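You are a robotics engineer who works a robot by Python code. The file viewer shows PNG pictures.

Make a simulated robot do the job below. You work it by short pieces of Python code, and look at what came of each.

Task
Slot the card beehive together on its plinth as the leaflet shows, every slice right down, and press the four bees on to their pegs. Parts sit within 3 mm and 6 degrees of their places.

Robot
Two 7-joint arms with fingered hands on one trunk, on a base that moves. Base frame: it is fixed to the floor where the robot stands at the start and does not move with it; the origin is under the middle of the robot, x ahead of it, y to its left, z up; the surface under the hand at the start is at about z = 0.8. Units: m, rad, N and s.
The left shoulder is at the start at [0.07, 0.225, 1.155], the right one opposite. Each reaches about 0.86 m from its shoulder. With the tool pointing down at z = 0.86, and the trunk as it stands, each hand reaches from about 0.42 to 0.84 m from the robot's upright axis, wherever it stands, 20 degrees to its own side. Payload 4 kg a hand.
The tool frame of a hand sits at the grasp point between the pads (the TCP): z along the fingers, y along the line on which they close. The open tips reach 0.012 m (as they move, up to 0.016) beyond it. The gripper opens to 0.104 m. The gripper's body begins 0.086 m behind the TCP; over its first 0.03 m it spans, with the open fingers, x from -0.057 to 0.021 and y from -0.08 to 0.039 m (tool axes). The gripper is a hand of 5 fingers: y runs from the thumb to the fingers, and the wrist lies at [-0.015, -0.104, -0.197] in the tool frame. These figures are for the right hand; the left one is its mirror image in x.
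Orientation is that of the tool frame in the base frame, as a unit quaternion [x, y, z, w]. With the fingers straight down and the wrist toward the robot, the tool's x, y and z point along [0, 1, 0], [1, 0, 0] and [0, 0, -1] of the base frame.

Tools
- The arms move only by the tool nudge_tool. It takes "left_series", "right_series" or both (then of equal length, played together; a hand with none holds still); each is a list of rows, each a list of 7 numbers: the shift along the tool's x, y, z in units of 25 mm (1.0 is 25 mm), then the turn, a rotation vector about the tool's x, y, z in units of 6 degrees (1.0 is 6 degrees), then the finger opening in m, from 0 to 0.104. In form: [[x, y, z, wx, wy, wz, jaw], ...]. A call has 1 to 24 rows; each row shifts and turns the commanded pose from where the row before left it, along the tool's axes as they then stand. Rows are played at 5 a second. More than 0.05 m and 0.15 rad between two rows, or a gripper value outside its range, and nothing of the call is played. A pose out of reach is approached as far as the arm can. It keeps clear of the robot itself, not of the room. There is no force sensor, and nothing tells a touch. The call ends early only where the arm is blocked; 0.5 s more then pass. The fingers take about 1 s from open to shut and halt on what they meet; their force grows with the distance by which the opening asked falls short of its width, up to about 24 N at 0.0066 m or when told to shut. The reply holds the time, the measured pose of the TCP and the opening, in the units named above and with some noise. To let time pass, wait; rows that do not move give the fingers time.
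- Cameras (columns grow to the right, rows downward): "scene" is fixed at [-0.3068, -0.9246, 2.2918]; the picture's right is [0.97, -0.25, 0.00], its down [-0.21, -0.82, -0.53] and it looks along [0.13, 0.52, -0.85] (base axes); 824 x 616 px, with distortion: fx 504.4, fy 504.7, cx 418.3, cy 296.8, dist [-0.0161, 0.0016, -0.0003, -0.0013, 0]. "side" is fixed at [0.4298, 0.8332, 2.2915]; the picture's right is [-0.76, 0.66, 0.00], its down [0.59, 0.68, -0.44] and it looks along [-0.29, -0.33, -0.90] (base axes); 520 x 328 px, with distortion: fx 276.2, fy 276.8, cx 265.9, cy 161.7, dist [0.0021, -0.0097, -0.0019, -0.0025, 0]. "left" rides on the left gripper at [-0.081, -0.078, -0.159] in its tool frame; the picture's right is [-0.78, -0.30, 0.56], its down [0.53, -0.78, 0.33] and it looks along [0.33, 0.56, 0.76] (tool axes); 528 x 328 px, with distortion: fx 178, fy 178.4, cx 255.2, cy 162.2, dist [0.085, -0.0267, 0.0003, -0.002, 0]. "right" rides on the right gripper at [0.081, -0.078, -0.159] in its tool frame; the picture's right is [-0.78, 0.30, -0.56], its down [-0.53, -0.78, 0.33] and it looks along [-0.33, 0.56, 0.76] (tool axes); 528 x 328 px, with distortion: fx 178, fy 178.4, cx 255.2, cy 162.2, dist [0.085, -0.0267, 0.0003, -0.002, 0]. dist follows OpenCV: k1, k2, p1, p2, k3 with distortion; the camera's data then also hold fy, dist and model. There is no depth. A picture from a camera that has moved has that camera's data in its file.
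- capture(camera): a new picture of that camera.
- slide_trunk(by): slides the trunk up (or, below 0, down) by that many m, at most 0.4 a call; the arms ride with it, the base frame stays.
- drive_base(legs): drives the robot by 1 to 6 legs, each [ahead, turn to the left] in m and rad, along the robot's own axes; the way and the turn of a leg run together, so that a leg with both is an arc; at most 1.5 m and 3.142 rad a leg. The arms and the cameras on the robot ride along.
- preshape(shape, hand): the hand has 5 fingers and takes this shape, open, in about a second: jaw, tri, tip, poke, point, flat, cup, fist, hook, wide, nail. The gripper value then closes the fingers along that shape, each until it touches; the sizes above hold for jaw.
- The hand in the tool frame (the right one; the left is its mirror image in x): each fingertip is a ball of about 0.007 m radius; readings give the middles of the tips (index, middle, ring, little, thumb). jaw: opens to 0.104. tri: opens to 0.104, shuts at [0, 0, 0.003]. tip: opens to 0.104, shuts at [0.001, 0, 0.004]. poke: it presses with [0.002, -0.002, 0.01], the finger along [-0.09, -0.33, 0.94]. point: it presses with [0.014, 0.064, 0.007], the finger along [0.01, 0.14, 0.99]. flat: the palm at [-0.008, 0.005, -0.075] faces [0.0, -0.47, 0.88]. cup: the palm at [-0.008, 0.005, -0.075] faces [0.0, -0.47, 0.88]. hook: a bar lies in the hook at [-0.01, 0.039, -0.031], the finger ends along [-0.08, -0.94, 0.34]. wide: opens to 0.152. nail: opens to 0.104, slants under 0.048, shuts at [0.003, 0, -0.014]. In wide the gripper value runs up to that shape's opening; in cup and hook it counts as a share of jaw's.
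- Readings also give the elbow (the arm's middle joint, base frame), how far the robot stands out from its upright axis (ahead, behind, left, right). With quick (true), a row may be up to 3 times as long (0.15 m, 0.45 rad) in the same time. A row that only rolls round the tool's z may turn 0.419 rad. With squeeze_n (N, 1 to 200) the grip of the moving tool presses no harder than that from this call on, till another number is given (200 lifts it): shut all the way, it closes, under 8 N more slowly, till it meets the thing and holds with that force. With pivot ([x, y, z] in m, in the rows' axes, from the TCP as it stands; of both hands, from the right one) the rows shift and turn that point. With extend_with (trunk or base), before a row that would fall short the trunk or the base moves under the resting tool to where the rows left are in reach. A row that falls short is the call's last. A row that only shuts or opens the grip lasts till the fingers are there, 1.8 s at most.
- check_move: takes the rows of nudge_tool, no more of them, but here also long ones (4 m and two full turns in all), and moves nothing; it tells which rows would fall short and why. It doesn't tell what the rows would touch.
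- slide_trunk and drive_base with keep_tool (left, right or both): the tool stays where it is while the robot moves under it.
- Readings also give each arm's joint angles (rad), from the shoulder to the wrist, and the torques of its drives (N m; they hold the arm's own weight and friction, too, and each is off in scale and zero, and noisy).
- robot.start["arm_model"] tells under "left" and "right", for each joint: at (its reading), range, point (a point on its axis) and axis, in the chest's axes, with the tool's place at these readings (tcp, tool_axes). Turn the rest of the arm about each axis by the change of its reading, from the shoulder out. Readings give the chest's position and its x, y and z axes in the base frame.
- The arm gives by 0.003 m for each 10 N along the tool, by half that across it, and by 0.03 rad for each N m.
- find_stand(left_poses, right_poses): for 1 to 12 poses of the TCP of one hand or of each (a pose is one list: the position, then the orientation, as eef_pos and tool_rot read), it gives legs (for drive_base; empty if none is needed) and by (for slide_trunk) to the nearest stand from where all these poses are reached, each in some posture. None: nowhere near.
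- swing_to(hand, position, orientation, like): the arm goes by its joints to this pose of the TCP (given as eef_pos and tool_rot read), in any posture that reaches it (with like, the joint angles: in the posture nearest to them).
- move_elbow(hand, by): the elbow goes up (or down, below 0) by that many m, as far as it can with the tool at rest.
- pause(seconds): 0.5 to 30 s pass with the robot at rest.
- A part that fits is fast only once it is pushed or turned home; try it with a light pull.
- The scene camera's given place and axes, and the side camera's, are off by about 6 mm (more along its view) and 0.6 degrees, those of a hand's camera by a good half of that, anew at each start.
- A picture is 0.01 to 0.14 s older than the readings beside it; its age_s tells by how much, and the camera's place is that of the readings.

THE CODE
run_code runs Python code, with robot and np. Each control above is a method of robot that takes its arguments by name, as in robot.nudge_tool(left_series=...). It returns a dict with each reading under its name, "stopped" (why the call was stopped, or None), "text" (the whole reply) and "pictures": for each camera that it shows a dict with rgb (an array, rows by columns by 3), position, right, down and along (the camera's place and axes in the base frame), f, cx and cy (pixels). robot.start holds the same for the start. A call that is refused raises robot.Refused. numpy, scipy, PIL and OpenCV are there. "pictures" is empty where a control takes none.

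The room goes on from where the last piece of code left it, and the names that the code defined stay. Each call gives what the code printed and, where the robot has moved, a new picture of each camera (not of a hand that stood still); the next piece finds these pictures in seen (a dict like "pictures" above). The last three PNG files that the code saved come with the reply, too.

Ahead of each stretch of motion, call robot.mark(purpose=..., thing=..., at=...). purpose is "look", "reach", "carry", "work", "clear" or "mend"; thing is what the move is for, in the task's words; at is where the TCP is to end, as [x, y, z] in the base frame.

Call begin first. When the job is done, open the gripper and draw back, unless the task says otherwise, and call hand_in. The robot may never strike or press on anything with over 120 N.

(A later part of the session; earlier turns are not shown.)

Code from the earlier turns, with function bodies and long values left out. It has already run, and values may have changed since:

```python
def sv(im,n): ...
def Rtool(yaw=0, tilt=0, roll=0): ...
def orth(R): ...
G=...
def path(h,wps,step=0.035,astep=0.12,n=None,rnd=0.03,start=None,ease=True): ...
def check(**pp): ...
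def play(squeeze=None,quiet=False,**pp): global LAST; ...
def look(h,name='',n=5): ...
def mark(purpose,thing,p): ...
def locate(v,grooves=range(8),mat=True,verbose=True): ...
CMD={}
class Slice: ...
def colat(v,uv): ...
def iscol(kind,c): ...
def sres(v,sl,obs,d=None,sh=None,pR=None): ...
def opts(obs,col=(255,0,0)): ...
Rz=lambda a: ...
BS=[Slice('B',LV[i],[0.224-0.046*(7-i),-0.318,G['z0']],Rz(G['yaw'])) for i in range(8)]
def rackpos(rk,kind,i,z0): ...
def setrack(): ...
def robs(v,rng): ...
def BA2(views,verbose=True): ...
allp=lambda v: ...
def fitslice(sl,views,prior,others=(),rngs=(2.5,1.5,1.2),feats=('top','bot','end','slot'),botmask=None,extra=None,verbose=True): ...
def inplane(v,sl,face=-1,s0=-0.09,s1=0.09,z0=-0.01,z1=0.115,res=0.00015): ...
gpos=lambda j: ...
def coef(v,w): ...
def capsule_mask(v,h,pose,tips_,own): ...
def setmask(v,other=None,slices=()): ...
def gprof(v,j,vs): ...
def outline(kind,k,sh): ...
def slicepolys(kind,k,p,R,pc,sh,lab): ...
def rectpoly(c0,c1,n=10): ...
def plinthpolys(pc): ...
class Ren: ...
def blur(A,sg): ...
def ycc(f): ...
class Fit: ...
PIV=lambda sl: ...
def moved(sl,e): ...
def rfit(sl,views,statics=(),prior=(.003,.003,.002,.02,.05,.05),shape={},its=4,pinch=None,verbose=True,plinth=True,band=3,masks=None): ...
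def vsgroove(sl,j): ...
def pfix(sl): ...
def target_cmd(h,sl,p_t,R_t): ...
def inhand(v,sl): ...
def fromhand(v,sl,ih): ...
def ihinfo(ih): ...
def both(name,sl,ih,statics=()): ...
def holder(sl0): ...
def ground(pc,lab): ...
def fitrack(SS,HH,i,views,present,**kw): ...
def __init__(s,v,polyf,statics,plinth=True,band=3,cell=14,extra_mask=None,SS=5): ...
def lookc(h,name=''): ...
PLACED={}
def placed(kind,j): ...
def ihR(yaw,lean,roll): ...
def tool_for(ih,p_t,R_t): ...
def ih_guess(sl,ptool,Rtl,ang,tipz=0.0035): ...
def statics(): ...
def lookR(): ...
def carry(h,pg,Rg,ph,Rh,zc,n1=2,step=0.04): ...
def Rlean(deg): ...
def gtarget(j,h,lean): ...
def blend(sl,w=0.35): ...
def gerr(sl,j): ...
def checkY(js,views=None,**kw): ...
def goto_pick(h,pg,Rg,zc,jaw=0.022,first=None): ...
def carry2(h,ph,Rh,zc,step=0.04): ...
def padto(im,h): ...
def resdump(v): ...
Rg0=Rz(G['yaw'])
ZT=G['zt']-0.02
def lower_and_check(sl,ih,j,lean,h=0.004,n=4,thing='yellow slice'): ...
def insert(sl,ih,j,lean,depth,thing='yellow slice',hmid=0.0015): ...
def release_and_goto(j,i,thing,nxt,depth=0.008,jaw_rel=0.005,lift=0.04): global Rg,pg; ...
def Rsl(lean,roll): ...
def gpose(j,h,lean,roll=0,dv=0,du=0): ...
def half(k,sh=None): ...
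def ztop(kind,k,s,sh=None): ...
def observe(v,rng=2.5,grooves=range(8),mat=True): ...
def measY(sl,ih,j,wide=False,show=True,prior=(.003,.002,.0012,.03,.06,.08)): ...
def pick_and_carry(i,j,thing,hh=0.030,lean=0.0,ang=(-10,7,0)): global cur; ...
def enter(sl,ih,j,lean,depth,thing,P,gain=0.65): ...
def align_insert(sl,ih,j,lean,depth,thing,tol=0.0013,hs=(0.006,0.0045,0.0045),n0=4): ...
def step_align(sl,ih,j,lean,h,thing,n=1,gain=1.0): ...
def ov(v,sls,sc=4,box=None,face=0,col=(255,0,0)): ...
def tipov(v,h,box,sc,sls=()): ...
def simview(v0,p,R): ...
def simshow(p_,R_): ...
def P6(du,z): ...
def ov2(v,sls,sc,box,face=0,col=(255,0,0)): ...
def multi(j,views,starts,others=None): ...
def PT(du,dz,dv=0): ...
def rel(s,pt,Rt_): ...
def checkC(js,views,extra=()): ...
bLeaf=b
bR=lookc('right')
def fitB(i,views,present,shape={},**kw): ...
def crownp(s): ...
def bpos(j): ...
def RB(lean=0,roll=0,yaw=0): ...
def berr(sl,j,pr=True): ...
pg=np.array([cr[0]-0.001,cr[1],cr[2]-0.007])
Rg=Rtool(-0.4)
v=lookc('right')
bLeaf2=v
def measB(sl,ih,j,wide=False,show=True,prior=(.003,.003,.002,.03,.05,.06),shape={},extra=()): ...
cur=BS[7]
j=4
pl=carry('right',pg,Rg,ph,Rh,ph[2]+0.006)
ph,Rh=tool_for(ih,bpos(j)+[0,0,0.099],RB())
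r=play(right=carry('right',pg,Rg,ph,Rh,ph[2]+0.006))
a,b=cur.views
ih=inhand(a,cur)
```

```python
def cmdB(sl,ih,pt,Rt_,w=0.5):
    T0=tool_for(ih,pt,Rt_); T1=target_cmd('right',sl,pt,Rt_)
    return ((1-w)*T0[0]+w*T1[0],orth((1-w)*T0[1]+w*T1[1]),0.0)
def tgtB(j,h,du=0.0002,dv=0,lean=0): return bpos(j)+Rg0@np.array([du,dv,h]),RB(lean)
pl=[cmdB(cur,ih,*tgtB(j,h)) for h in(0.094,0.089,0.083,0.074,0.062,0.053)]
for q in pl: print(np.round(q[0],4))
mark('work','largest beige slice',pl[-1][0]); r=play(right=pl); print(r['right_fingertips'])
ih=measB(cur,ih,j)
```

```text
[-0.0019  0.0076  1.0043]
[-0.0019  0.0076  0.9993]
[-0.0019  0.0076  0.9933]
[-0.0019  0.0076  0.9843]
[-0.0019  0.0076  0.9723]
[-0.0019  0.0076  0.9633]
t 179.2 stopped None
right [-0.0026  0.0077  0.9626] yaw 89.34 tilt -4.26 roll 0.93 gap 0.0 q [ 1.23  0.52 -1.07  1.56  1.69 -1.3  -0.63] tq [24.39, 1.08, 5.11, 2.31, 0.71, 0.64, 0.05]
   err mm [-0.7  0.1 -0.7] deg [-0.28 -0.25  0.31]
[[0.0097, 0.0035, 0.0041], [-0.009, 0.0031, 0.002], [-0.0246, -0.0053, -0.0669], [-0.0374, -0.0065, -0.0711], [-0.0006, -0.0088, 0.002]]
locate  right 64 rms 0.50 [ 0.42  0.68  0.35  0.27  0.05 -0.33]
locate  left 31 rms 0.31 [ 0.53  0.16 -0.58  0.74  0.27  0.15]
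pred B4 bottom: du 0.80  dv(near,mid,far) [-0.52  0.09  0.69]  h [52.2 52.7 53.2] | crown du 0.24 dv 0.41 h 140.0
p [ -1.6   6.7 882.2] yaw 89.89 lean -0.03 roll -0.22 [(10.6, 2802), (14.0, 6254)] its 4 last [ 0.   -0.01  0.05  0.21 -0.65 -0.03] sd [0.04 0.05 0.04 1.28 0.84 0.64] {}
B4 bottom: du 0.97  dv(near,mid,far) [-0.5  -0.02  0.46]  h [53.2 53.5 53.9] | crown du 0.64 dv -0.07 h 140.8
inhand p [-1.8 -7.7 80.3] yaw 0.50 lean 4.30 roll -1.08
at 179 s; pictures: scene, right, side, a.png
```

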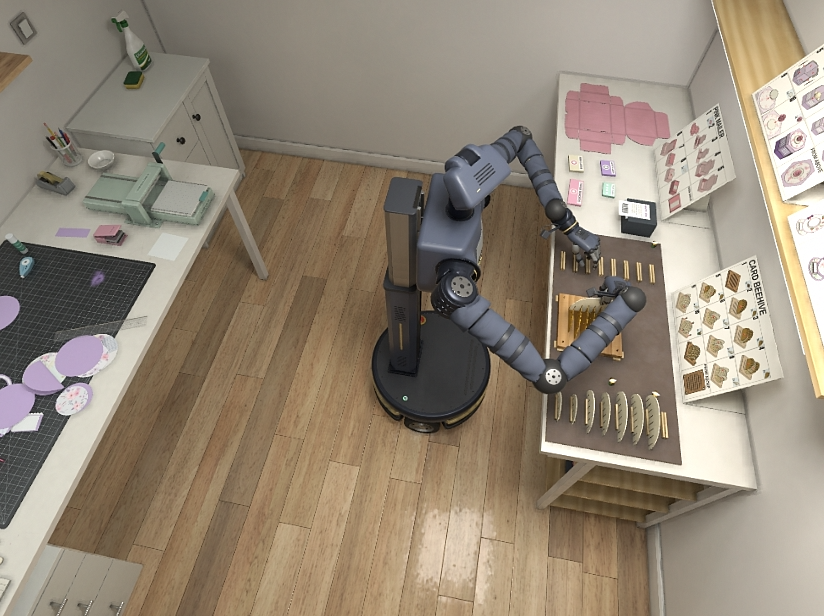

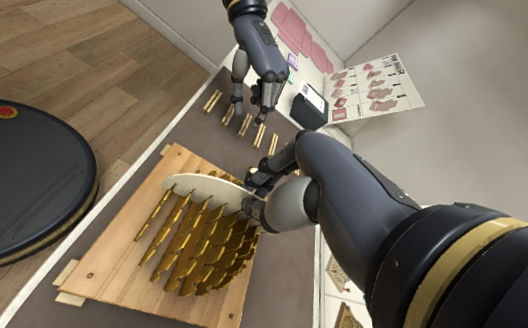

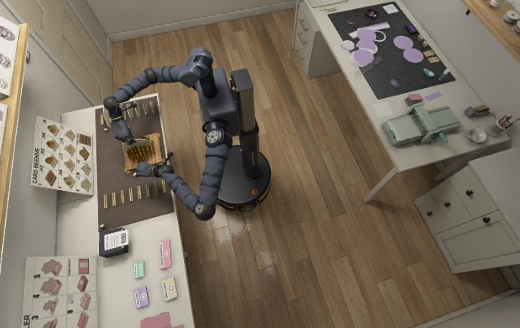

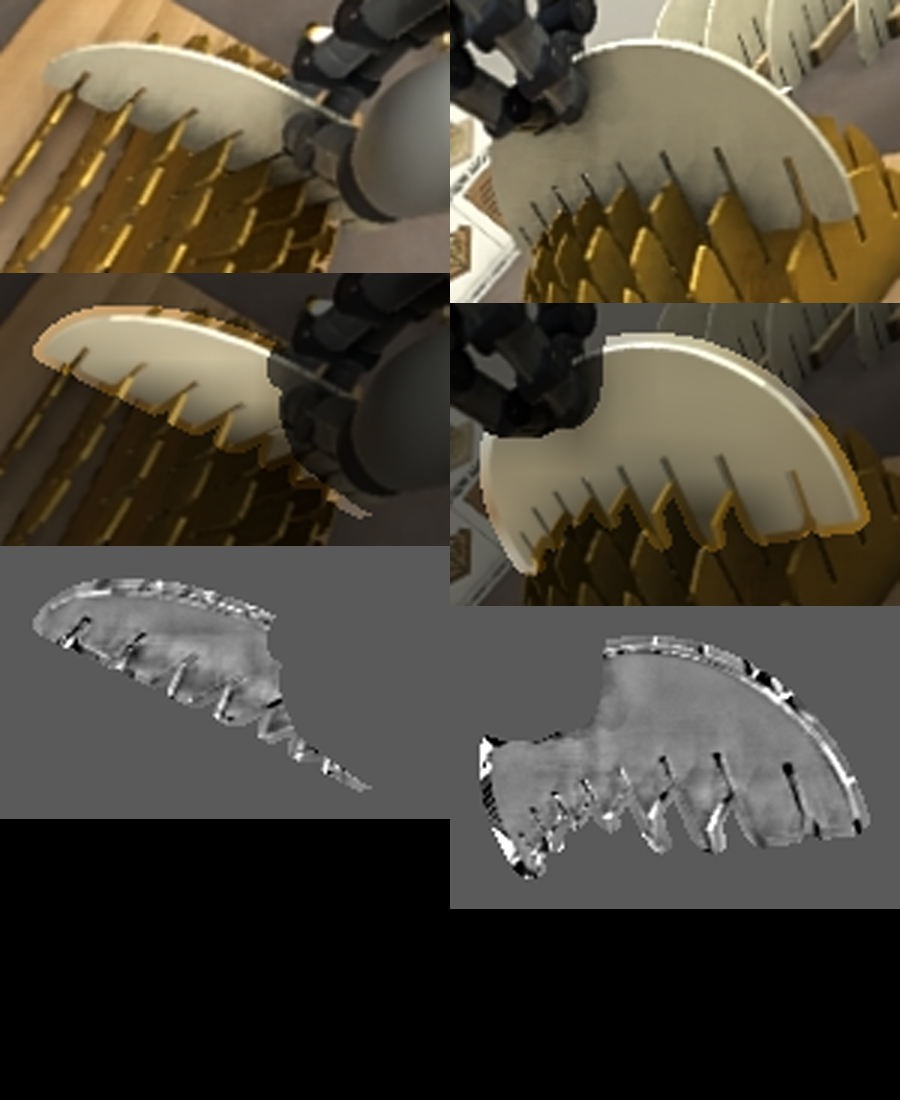

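```python
pl=[cmdB(cur,ih,*tgtB(j,h)) for h in(0.049,0.044,0.039,0.034,0.028,0.022)]
mark('work','largest beige slice',pl[-1][0]); r=play(right=pl); print(r['right_fingertips'])
ih=measB(cur,ih,j)
```

```text
t 181.0 stopped None
right [-0.0025  0.0057  0.9307] yaw 88.87 tilt -4.36 roll 0.97 gap 0.0 q [ 1.17  0.53 -1.09  1.56  1.66 -1.25 -0.66] tq [23.4, -0.15, 5.22, 2.55, 0.85, 0.68, 0.19]
   err mm [-0.1 -2.4 -0.8] deg [-0.03 -0.29  0.02]
[[0.0102, 0.0036, 0.0047], [-0.009, 0.0031, 0.002], [-0.0246, -0.0053, -0.0669], [-0.0374, -0.0065, -0.0711], [0.001, -0.0039, 0.0009]]
locate  right 60 rms 0.55 [ 0.57  1.76  0.16  0.79 -0.45  0.23]
locate  left 33 rms 0.33 [ 0.67  0.23 -0.67  0.78  0.11  0.63]
pred B4 bottom: du 1.07  dv(near,mid,far) [ 0.01 -0.07 -0.16]  h [21.4 21.7 21.9] | crown du 0.79 dv -0.23 h 108.9
p [ -3.3   5.5 848.1] yaw 89.37 lean 1.84 roll 0.55 [(14.9, 2562), (19.4, 3769)] its 8 last [-0.09  0.03 -0.06  0.19  1.67 -0.95] sd [0.06 0.05 0.04 1.47 0.99 0.88] {}
B4 bottom: du -0.73  dv(near,mid,far) [-0.93 -1.23 -1.53]  h [20.2 19.5 18.7] | crown du 0.11 dv 1.57 h 106.7
inhand p [ 0.  -9.  82.4] yaw 0.34 lean 6.24 roll -0.35
at 182 s; pictures: scene, right, side, a.png
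```

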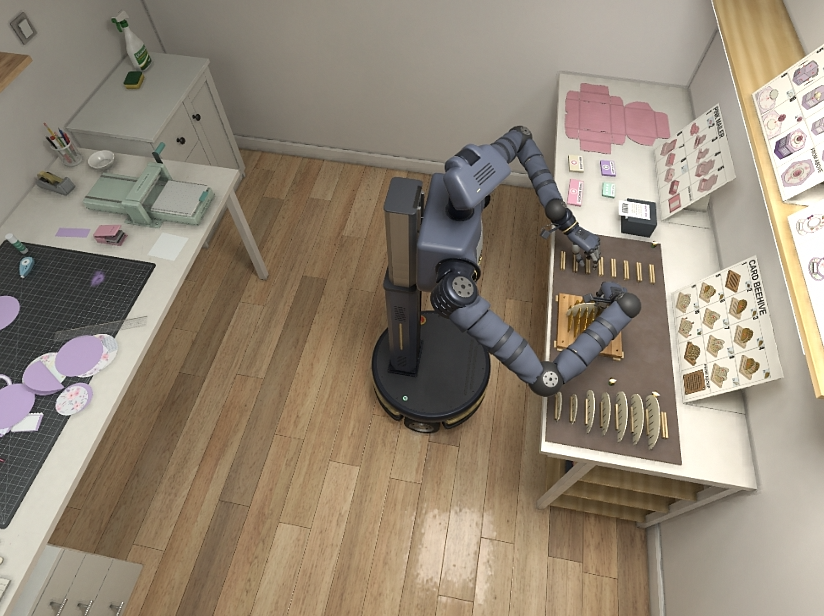

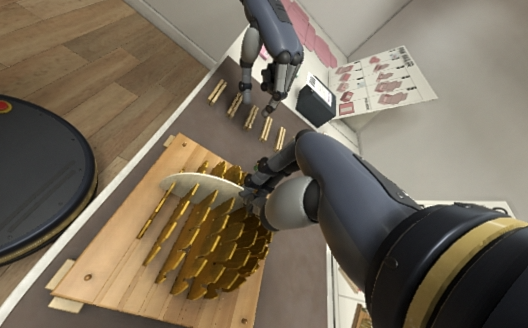

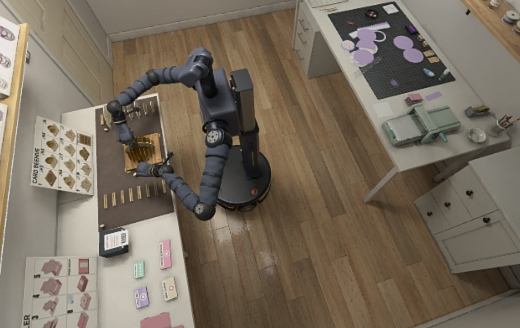

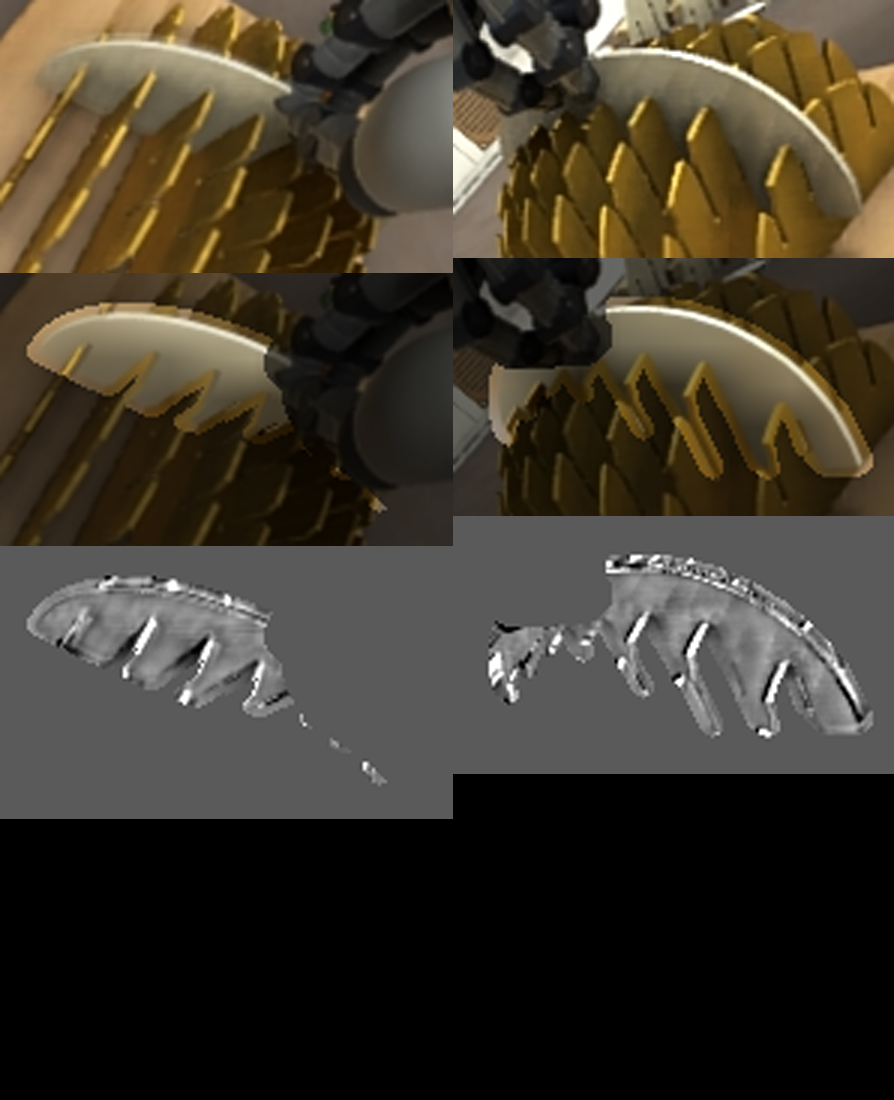

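```python
a,b=cur.views
sv(tipov(a,'right',np.array((215,160,295,235)),11,[cur]),'a.png')
sv(tipov(b,'right',np.array((280,25,360,100)),11,[cur]),'b.png')
r=robot.capture(camera='right'); print(r.get('right_fingertips'))
```

```text
None
at 182 s; pictures: a.png, b.png
```

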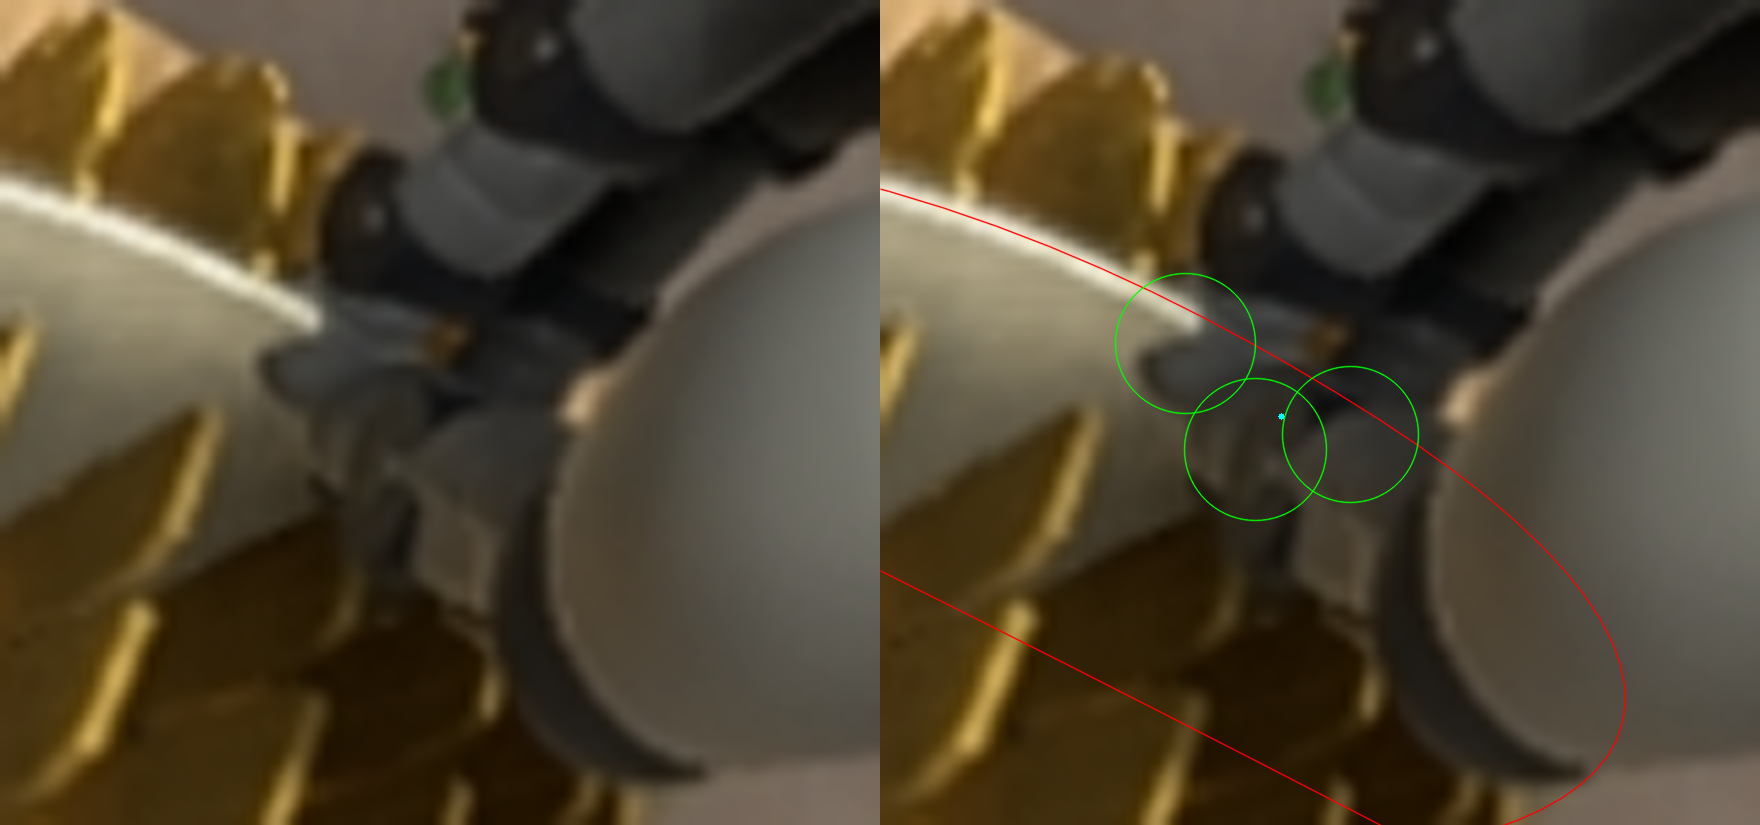

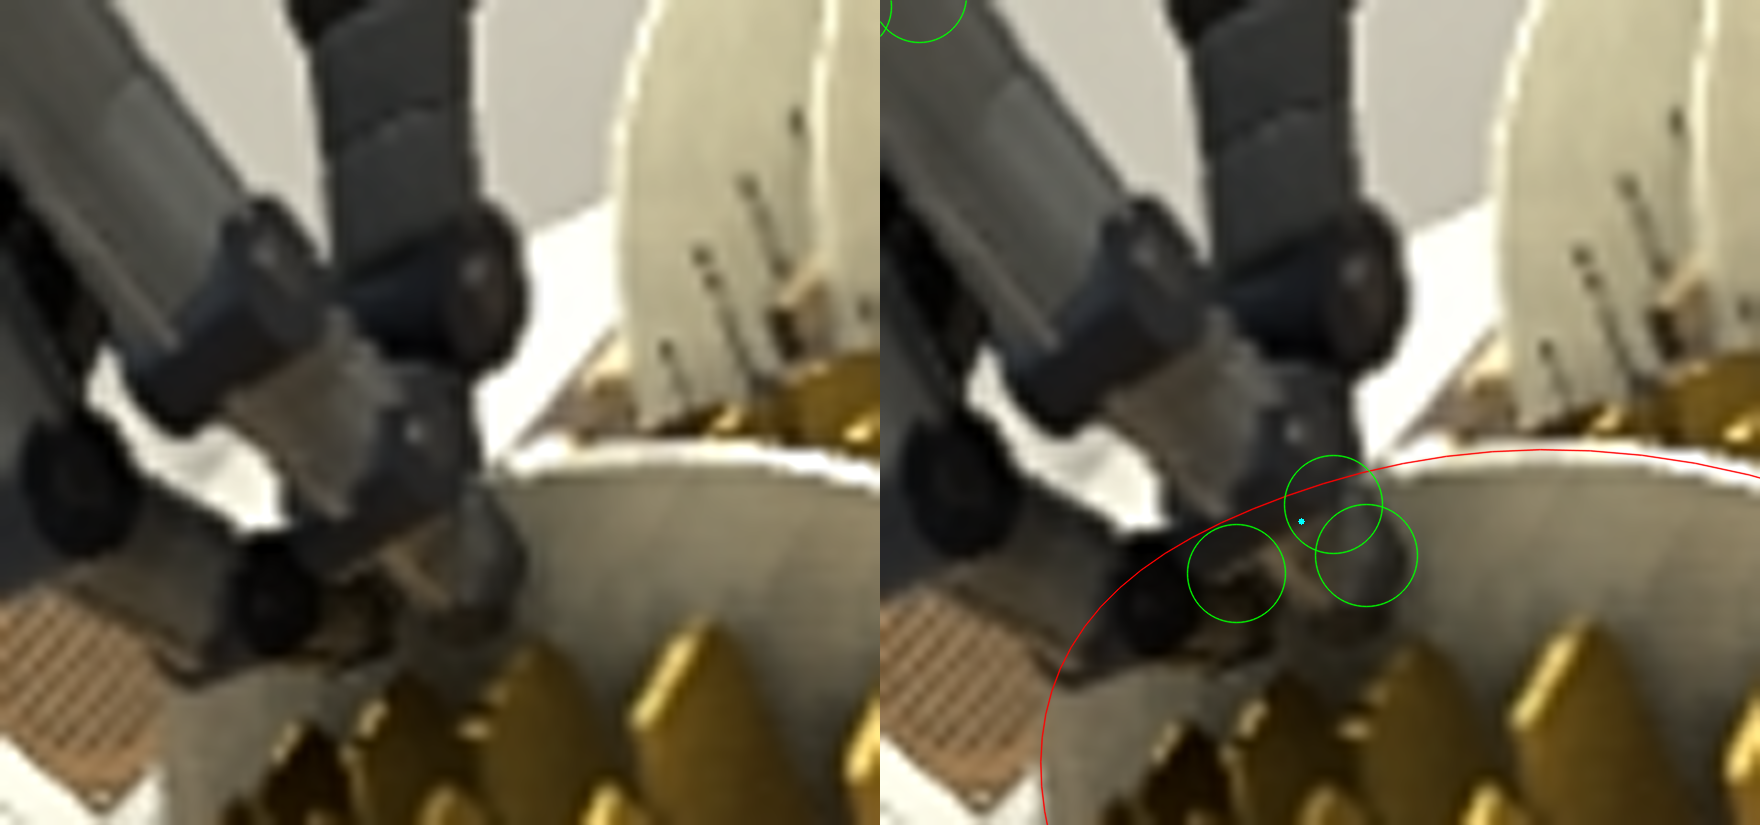

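```python
p,R,_=CMD['right']
mark('clear','largest beige slice',p+[0,0,0.012])
play(right=[(p+[0,0.001,0.001],R,0.010)],quiet=True)
r=play(right=[(p+[0,0.001,0.012],R,0.012)]); print(r['right_fingertips'])
def checkB(j,views=None,starts=((0.001,0),),show=True,its=8):
    if views is None:
        views=[look('right'),look('left')]
        for v in views: setmask(v,slices=statics()+[placed('B',j)]); locate(v)
    others=[o for k,o in PLACED.items() if k!=('B',j)]; out=[]
    for h0,ro in starts:
        s=placed('B',j); s.p=s.p+[0,0,h0]; s.R=RB(0,ro)
        F=rfit(s,views,others,prior=(.001,.0006,.004,.02,.03,.004),coarse=0,its=its); berr(s,j); out.append(s)
    if show:
        sv(np.vstack(ov2(views[0],[out[0]],5,bbox(views[0],out[0]))),'a.png'); sv(np.vstack(ov2(views[1],[out[0]],5,bbox(views[1],out[0]))),'b.png')
    return views,out
def bbox(v,s,m=20):
    P=v.P(s.lines(face=0,sl=False)[0][0]); return np.array([*np.maximum(P.min(0)-m,0),*np.minimum(P.max(0)+m,[528,328])]).astype(int)
views,o=checkB(4,starts=((0.001,0),(0.018,0)))
```

```text
t 183.4 stopped None
right [-0.0015  0.0085  0.9431] yaw 88.87 tilt -4.25 roll 0.95 gap 0.0108 q [ 1.19  0.52 -1.08  1.56  1.66 -1.27 -0.64] tq [24.42, 0.33, 5.21, 1.76, 0.71, 0.57, 0.08]
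   err mm [ 0.9 -0.5 -0.4] deg [-0.14 -0.31  0.02]
[[0.0083, 0.0119, 0.0041], [-0.0088, 0.0123, 0.0047], [-0.0241, -0.0073, -0.056], [-0.0365, -0.0081, -0.0636], [0.0009, -0.0137, 0.0036]]
locate  right 59 rms 0.59 [-0.08  0.66 -0.08  0.06  0.46 -0.09]
locate  left 33 rms 0.35 [ 0.53  0.06 -0.56  0.51  0.43  0.19]
p [ -2.9   7.5 829.9] yaw 89.35 lean -0.11 roll 0.50 [(11.8, 2018), (19.5, 3167)] its 8 last [-0.01 -0.01  0.01  0.49  0.51 -0.41] sd [0.05 0.05 0.03 1.14 0.84 0.67] {}
B4 bottom: du -0.26  dv(near,mid,far) [1.05 0.75 0.44]  h [2.  1.3 0.6] | crown du 0.50 dv 0.58 h 88.5
p [ -1.2   9.  840.8] yaw 89.44 lean -1.75 roll -0.18 [(27.5, 2076), (35.3, 3868)] its 8 last [ 0.14 -0.02 -0.86  0.07 -0.39  0.6 ] sd [0.13 0.15 0.15 4.03 2.44 2.04] {}
B4 bottom: du 1.36  dv(near,mid,far) [2.48 2.31 2.13]  h [11.9 12.1 12.4] | crown du 1.08 dv -0.36 h 99.4
at 183 s; pictures: scene, right, side, a.png, b.png
```

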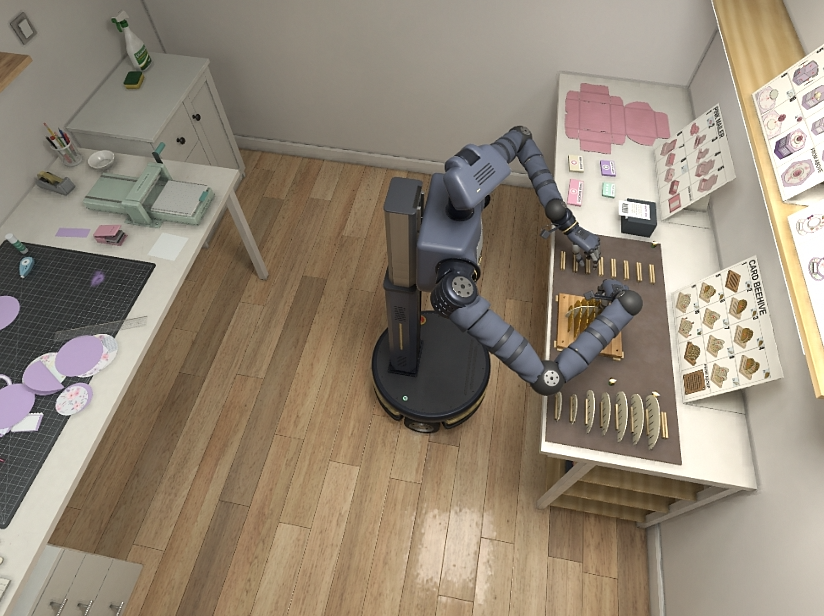

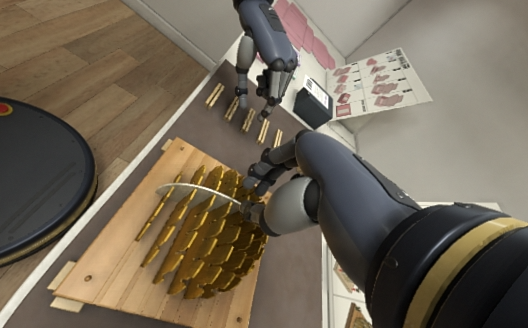

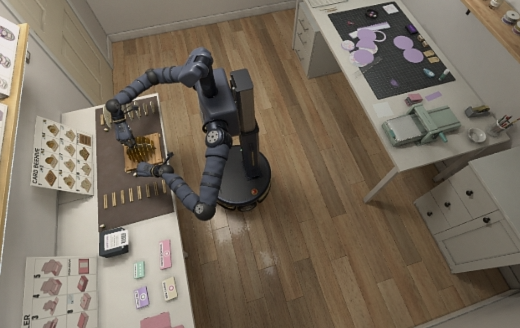

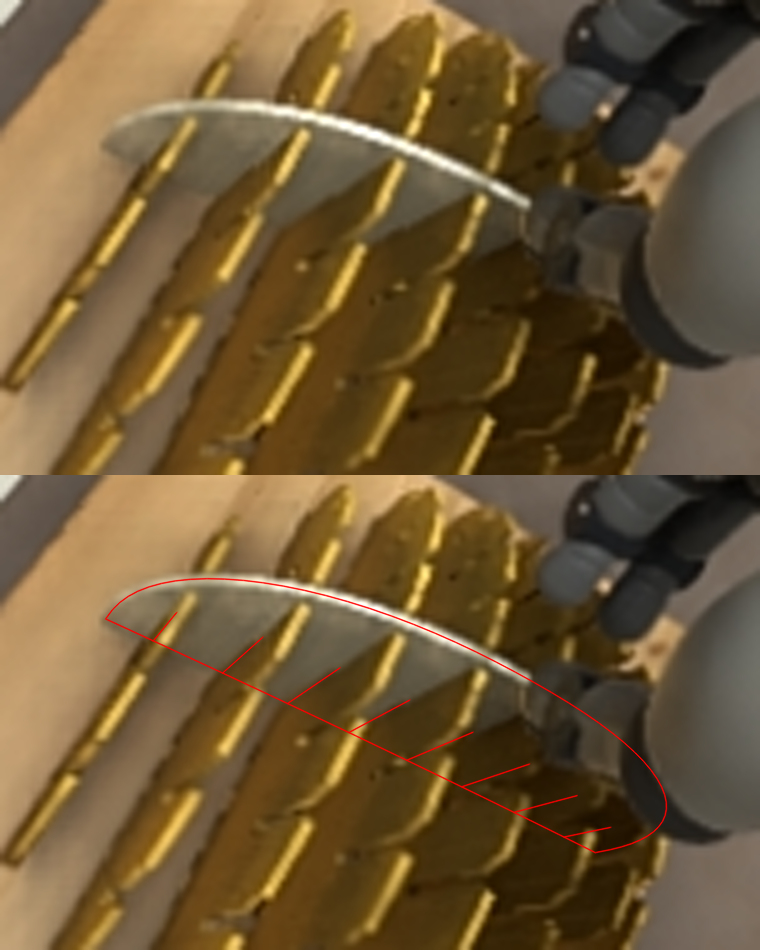

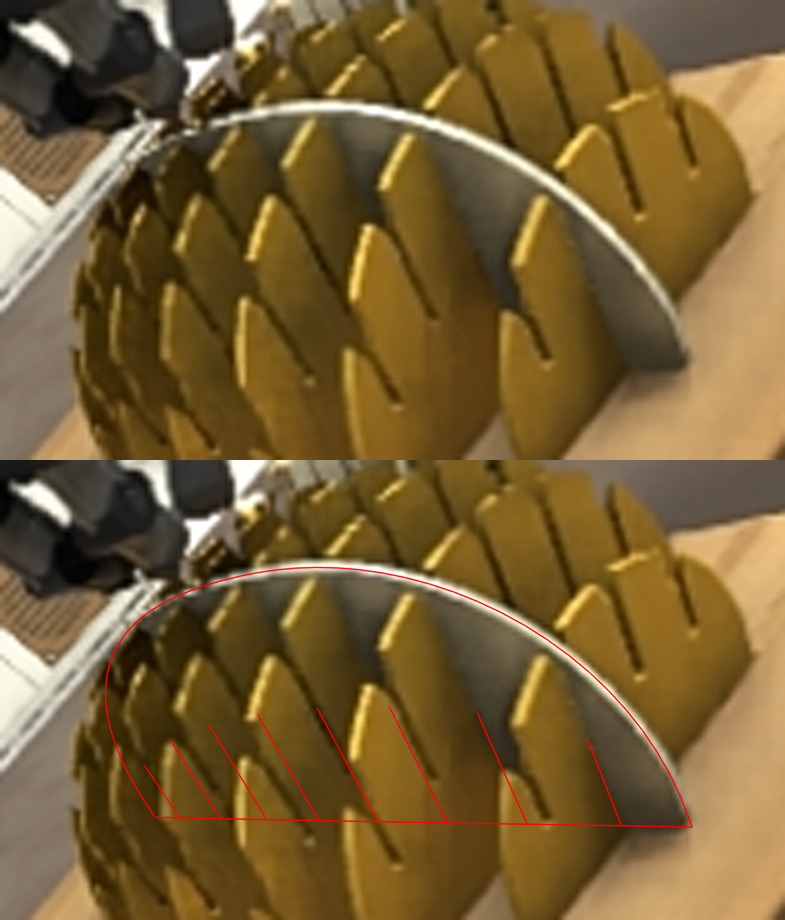

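```python
PLACED[('B',4)]=o[0]
def gotoB(i,thing,depth=0.0072,first=None,jaw=0.022):
    global pg,Rg
    cr=BS[i].p+[0,0,0]; cr=crownp(BS[i]); cr[2]=ZT+float(ztop('B',BS[i].k,0))
    pg=np.array([cr[0]-0.0005,cr[1],cr[2]-depth]); Rg=Rtool(-0.4)
    p,R,jw=CMD['right']
    wps=([first] if first is not None else [])+[([pg[0],pg[1],max(0.94,pg[2]+0.05)],Rg,jaw+0.002),(pg,Rg,jaw)]
    pl=path('right',wps,step=0.04,rnd=0.015)
    c=check(right=pl) if False else None
    mark('reach',thing,pg); r=play(right=pl)
    v=lookc('right'); print('tool',v.tool()[0],np.array(r['right_fingertips'])[[0,1,4]].tolist())
    F=fitB(i,[v],range(i+1),coarse=2); ims=[padto(F[0].show(3),900)]
    if i>0: F=fitB(i-1,[v],range(i+1),coarse=3); ims.append(padto(F[0].show(3),900))
    sv(np.hstack(ims),'a.png'); return v
p,R,_=CMD['right']
v=gotoB(6,'largest beige slice, twin',first=([p[0]+0.012,p[1]-0.025,0.955],Rtool(82,-3),0.014))
```

```text
t 187.5 stopped None
right [ 0.1753 -0.3165  0.8892] yaw -0.24 tilt -0.32 roll 0.07 gap 0.0232 q [ 1.19  0.78 -1.1   1.16  1.03 -1.02  0.36] tq [24.96, 3.52, 4.64, 2.37, -0.2, 0.69, 0.05]
   err mm [-0.2 -0.8  0.5] deg [ 0.07 -0.32  0.16]
tool [ 0.1754 -0.316   0.8889] [[0.0087, 0.0173, 0.0041], [-0.0094, 0.0191, 0.0039], [-0.0011, -0.0187, 0.0031]]
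p [ 179.5 -316.   809.6] yaw 0.52 lean -2.45 roll 0.02 [(11.4, 2621)] its 9 last [ 0.02 -0.09 -0.21  0.82 -0.26 -1.52] sd [0.08 0.09 0.2  1.48 1.32 1.36] {}
6    top [ 0.1757 -0.3161  0.8968]
p [ 131.  -317.   810.2] yaw -0.53 lean -1.11 roll -0.02 [(13.6, 2706)] its 10 last [ 0.   -0.09  0.   -0.14  0.55 -0.09] sd [0.04 0.08 0.16 1.48 0.7  0.61] {}
5    top [ 0.1294 -0.3169  0.8941]
at 187 s; pictures: scene, right, side, a.png
```

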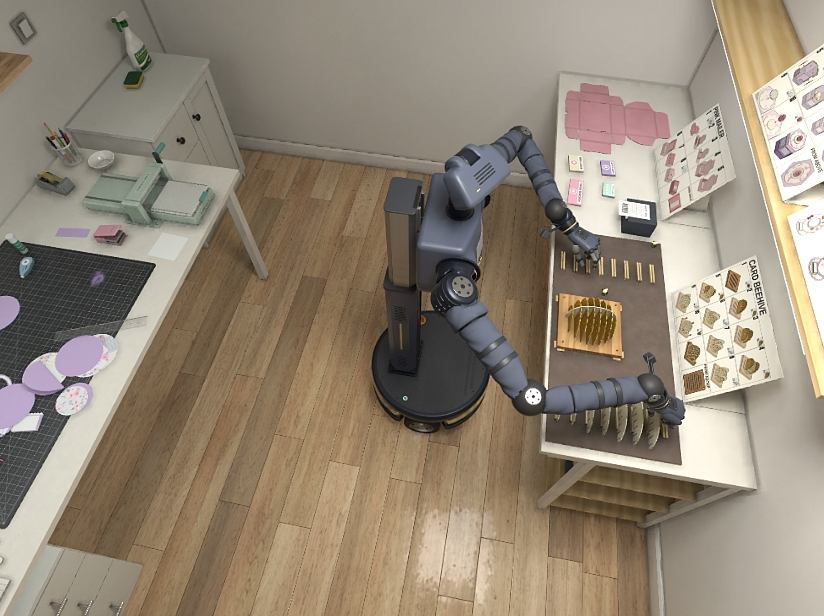

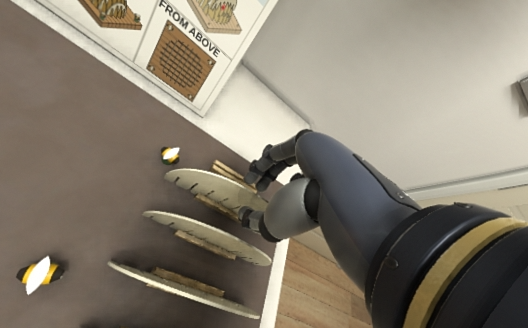

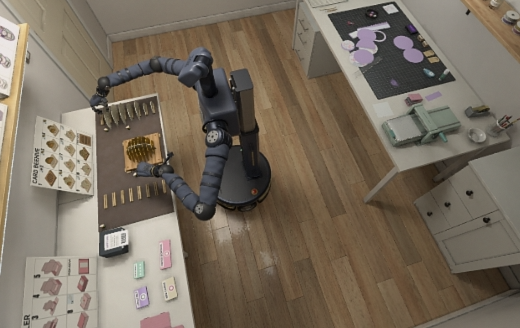

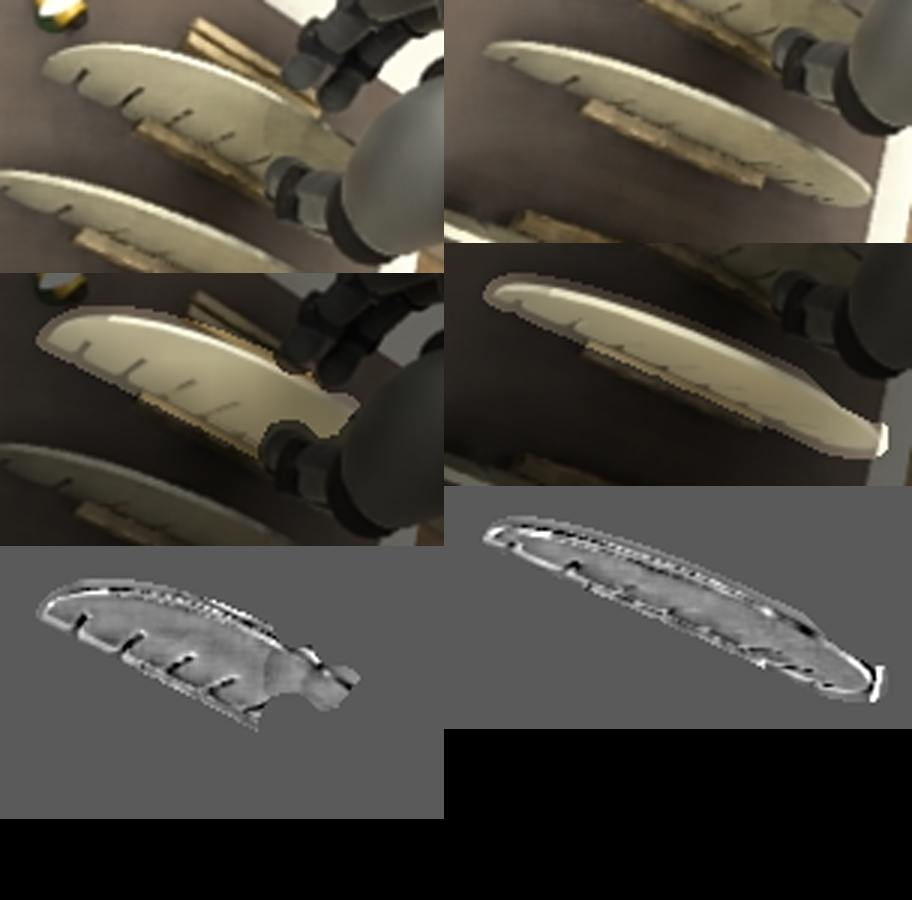

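```python
BEEV=[bR,bLeaf2,v,bLeaf]
def pickB(i,j,thing,hh,ang=(0.5,4.4,-1.1),dy=-0.0019,squeeze=8,zclear=0.934,lean=0):
    global cur
    cur=BS[i]; cr=crownp(cur); cur.p=np.array([cr[0],cr[1],ZT]); cur.R=Rz(G['yaw'])
    r=play(right=[(pg,Rg,0.0)],quiet=True,squeeze=squeeze); T=np.array(r['right_fingertips']); print(T[[0,1,4]].tolist())
    assert T[0,1]-T[4,1]>0.009
    ih=ih_guess(cur,pg,Rg,ang); ih=(ih[0]+[0,dy,0.001],ih[1]); ph,Rh=tool_for(ih,bpos(j)+[0,0,hh],RB(lean))
    zc=max(zclear+ih[0][2],ph[2]+0.004)
    mark('carry',thing,ph); r=play(right=carry('right',pg,Rg,ph,Rh,zc)); print(np.array(r['right_fingertips'])[[0,1,4]].tolist())
    return measB(cur,ih,j,wide=True)
def lowerB(ih,j,hs,thing,du=0.0002,dv=0.0,lean=0):
    pl=[cmdB(cur,ih,*tgtB(j,h,du,dv,lean)) for h in hs]
    mark('work',thing,pl[-1][0]); r=play(right=pl); print(np.array(r['right_fingertips'])[[0,1,4]].tolist())
    return measB(cur,ih,j)
j=3; ih=pickB(6,j,'largest beige slice, twin',0.098)
```

```text
[[0.0079, 0.0053, 0.0039], [-0.0095, 0.0054, 0.0043], [-0.0004, -0.0081, 0.0024]]
t 194.3 stopped None
right [-0.0045 -0.014   1.0074] yaw 88.89 tilt -4.25 roll 0.95 gap 0.0019 q [ 1.28  0.55 -1.01  1.58  1.74 -1.38 -0.6 ] tq [23.51, 0.75, 5.01, 1.33, 0.58, 0.67, 0.09]
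   err mm [-1.5 -2.3 -0.4] deg [-0.14 -0.19 -0.09]
[[0.0097, 0.0052, 0.0035], [-0.0094, 0.0043, 0.0026], [-0.0004, -0.0081, 0.0024]]
locate  right 70 rms 0.49 [ 0.74  1.55  0.16  1.28 -0.71 -0.67]
locate  left 33 rms 0.35 [ 0.47 -0.05 -0.51  0.31  0.72  0.13]
pred B3 bottom: du 0.16  dv(near,mid,far) [-0.1  -0.18 -0.25]  h [97.3 97.7 98.2] | crown du -0.27 dv -0.05 h 185.0
p [ -6.7 -10.4 926.8] yaw 86.97 lean -1.48 roll 2.54 [(7.4, 2979), (13.2, 7571)] its 1 last [ 0.01 -0.02 -0.05  0.51  0.41  0.05] sd [0.03 0.04 0.06 0.98 0.82 0.46] {}
B3 bottom: du -3.96  dv(near,mid,far) [ 6.53  2.88 -0.77]  h [101.8  98.2  94.5] | crown du -0.20 dv 0.45 h 185.3
inhand p [ 2.2 -4.7 80.7] yaw -2.01 lean 2.80 roll 1.53
at 194 s; pictures: scene, right, side, a.png
```

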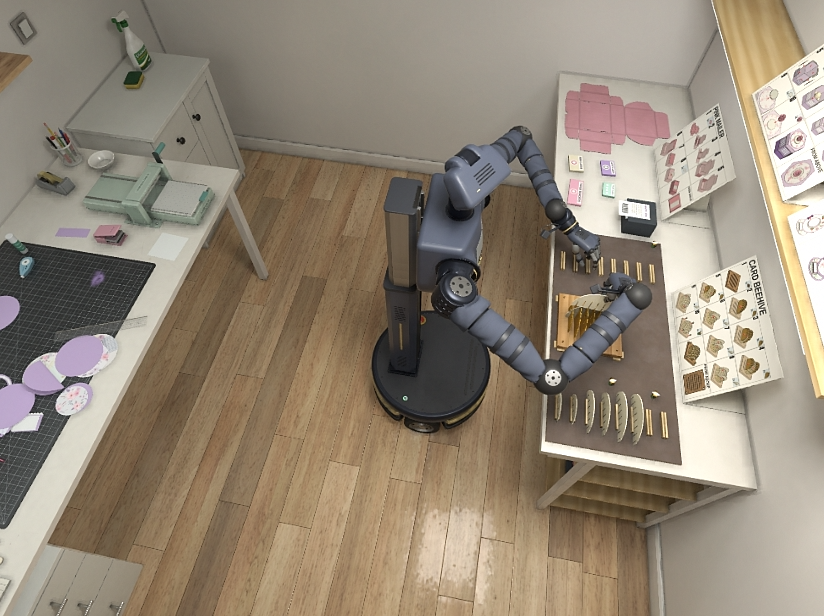

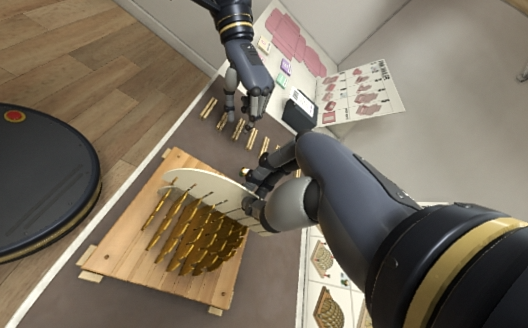

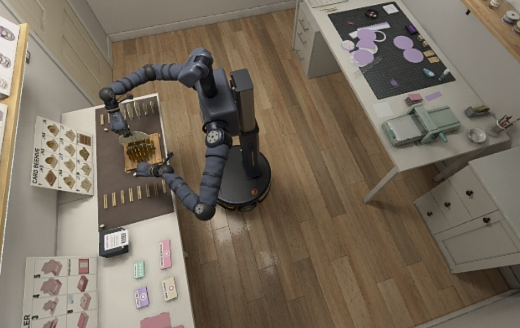

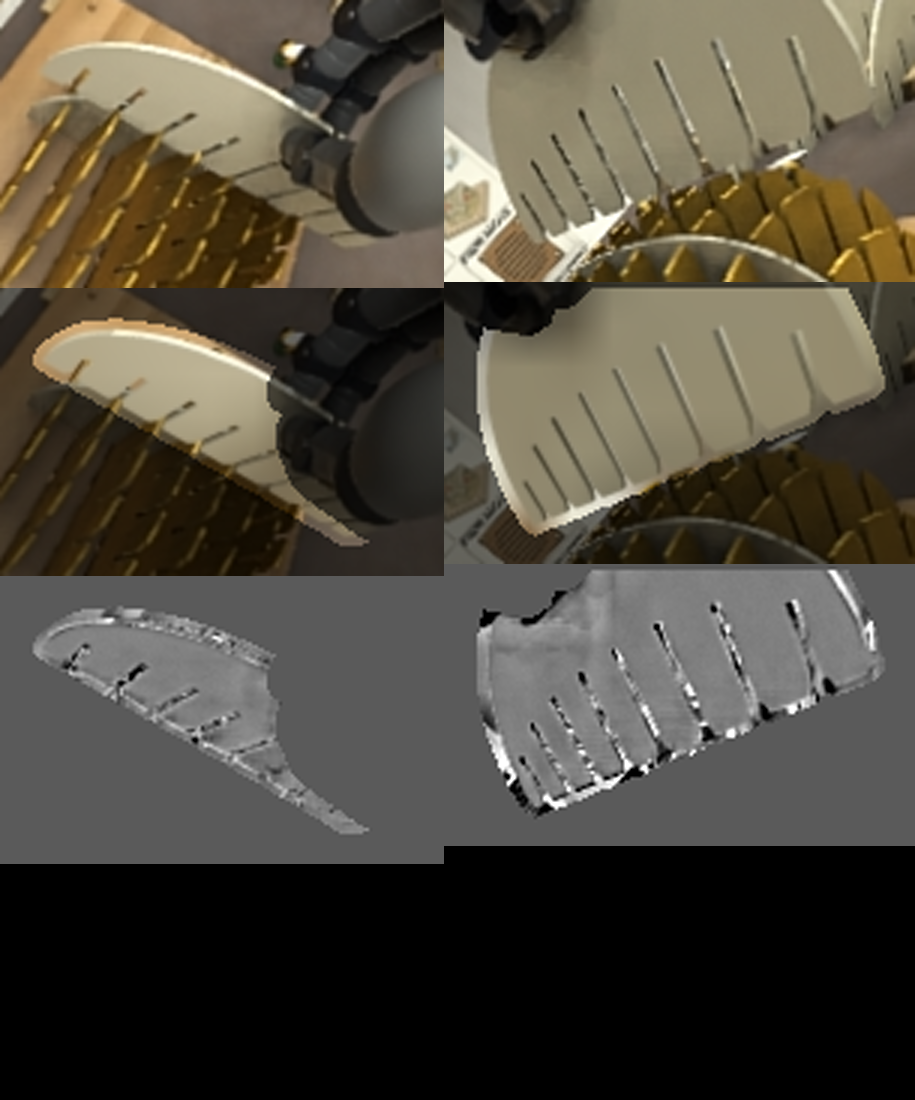

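```python
ih=lowerB(ih,j,(0.095,0.091,0.084,0.074,0.062,0.053),'largest beige slice, twin')
```

```text
t 195.9 stopped None
right [-0.0029 -0.0139  0.963 ] yaw 91.54 tilt -3.03 roll -1.74 gap 0.002 q [ 1.2   0.56 -1.03  1.59  1.67 -1.34 -0.69] tq [23.76, 1.08, 4.84, 1.95, 0.62, 0.64, 0.02]
   err mm [-0.4 -1.5  0.4] deg [ 0.26 -0.24 -0.14]
[[0.0091, 0.0056, 0.0022], [-0.0094, 0.0043, 0.0026], [-0.0004, -0.0081, 0.0024]]
locate  right 68 rms 0.54 [ 0.49  0.11 -0.49 -0.3   0.31  0.98]
locate  left 33 rms 0.31 [ 0.65  0.15 -0.42  0.56 -0.06  0.25]
pred B3 bottom: du 0.68  dv(near,mid,far) [-0.87 -0.77 -0.68]  h [52.7 52.9 53.1] | crown du 0.49 dv -1.11 h 140.2
p [ -2.7 -12.5 881.5] yaw 89.28 lean -1.45 roll 0.44 [(9.6, 2806), (14.1, 6432)] its 6 last [ 0.03  0.02 -0.01 -0.01 -0.44  0.33] sd [0.05 0.04 0.04 1.16 0.78 0.79] {}
B3 bottom: du 0.09  dv(near,mid,far) [1.19 0.8  0.41]  h [53.6 52.9 52.3] | crown du 0.76 dv -1.41 h 140.1
inhand p [ 2.8 -3.1 80.7] yaw -2.40 lean 1.58 roll 2.08
at 196 s; pictures: scene, right, side, a.png
```

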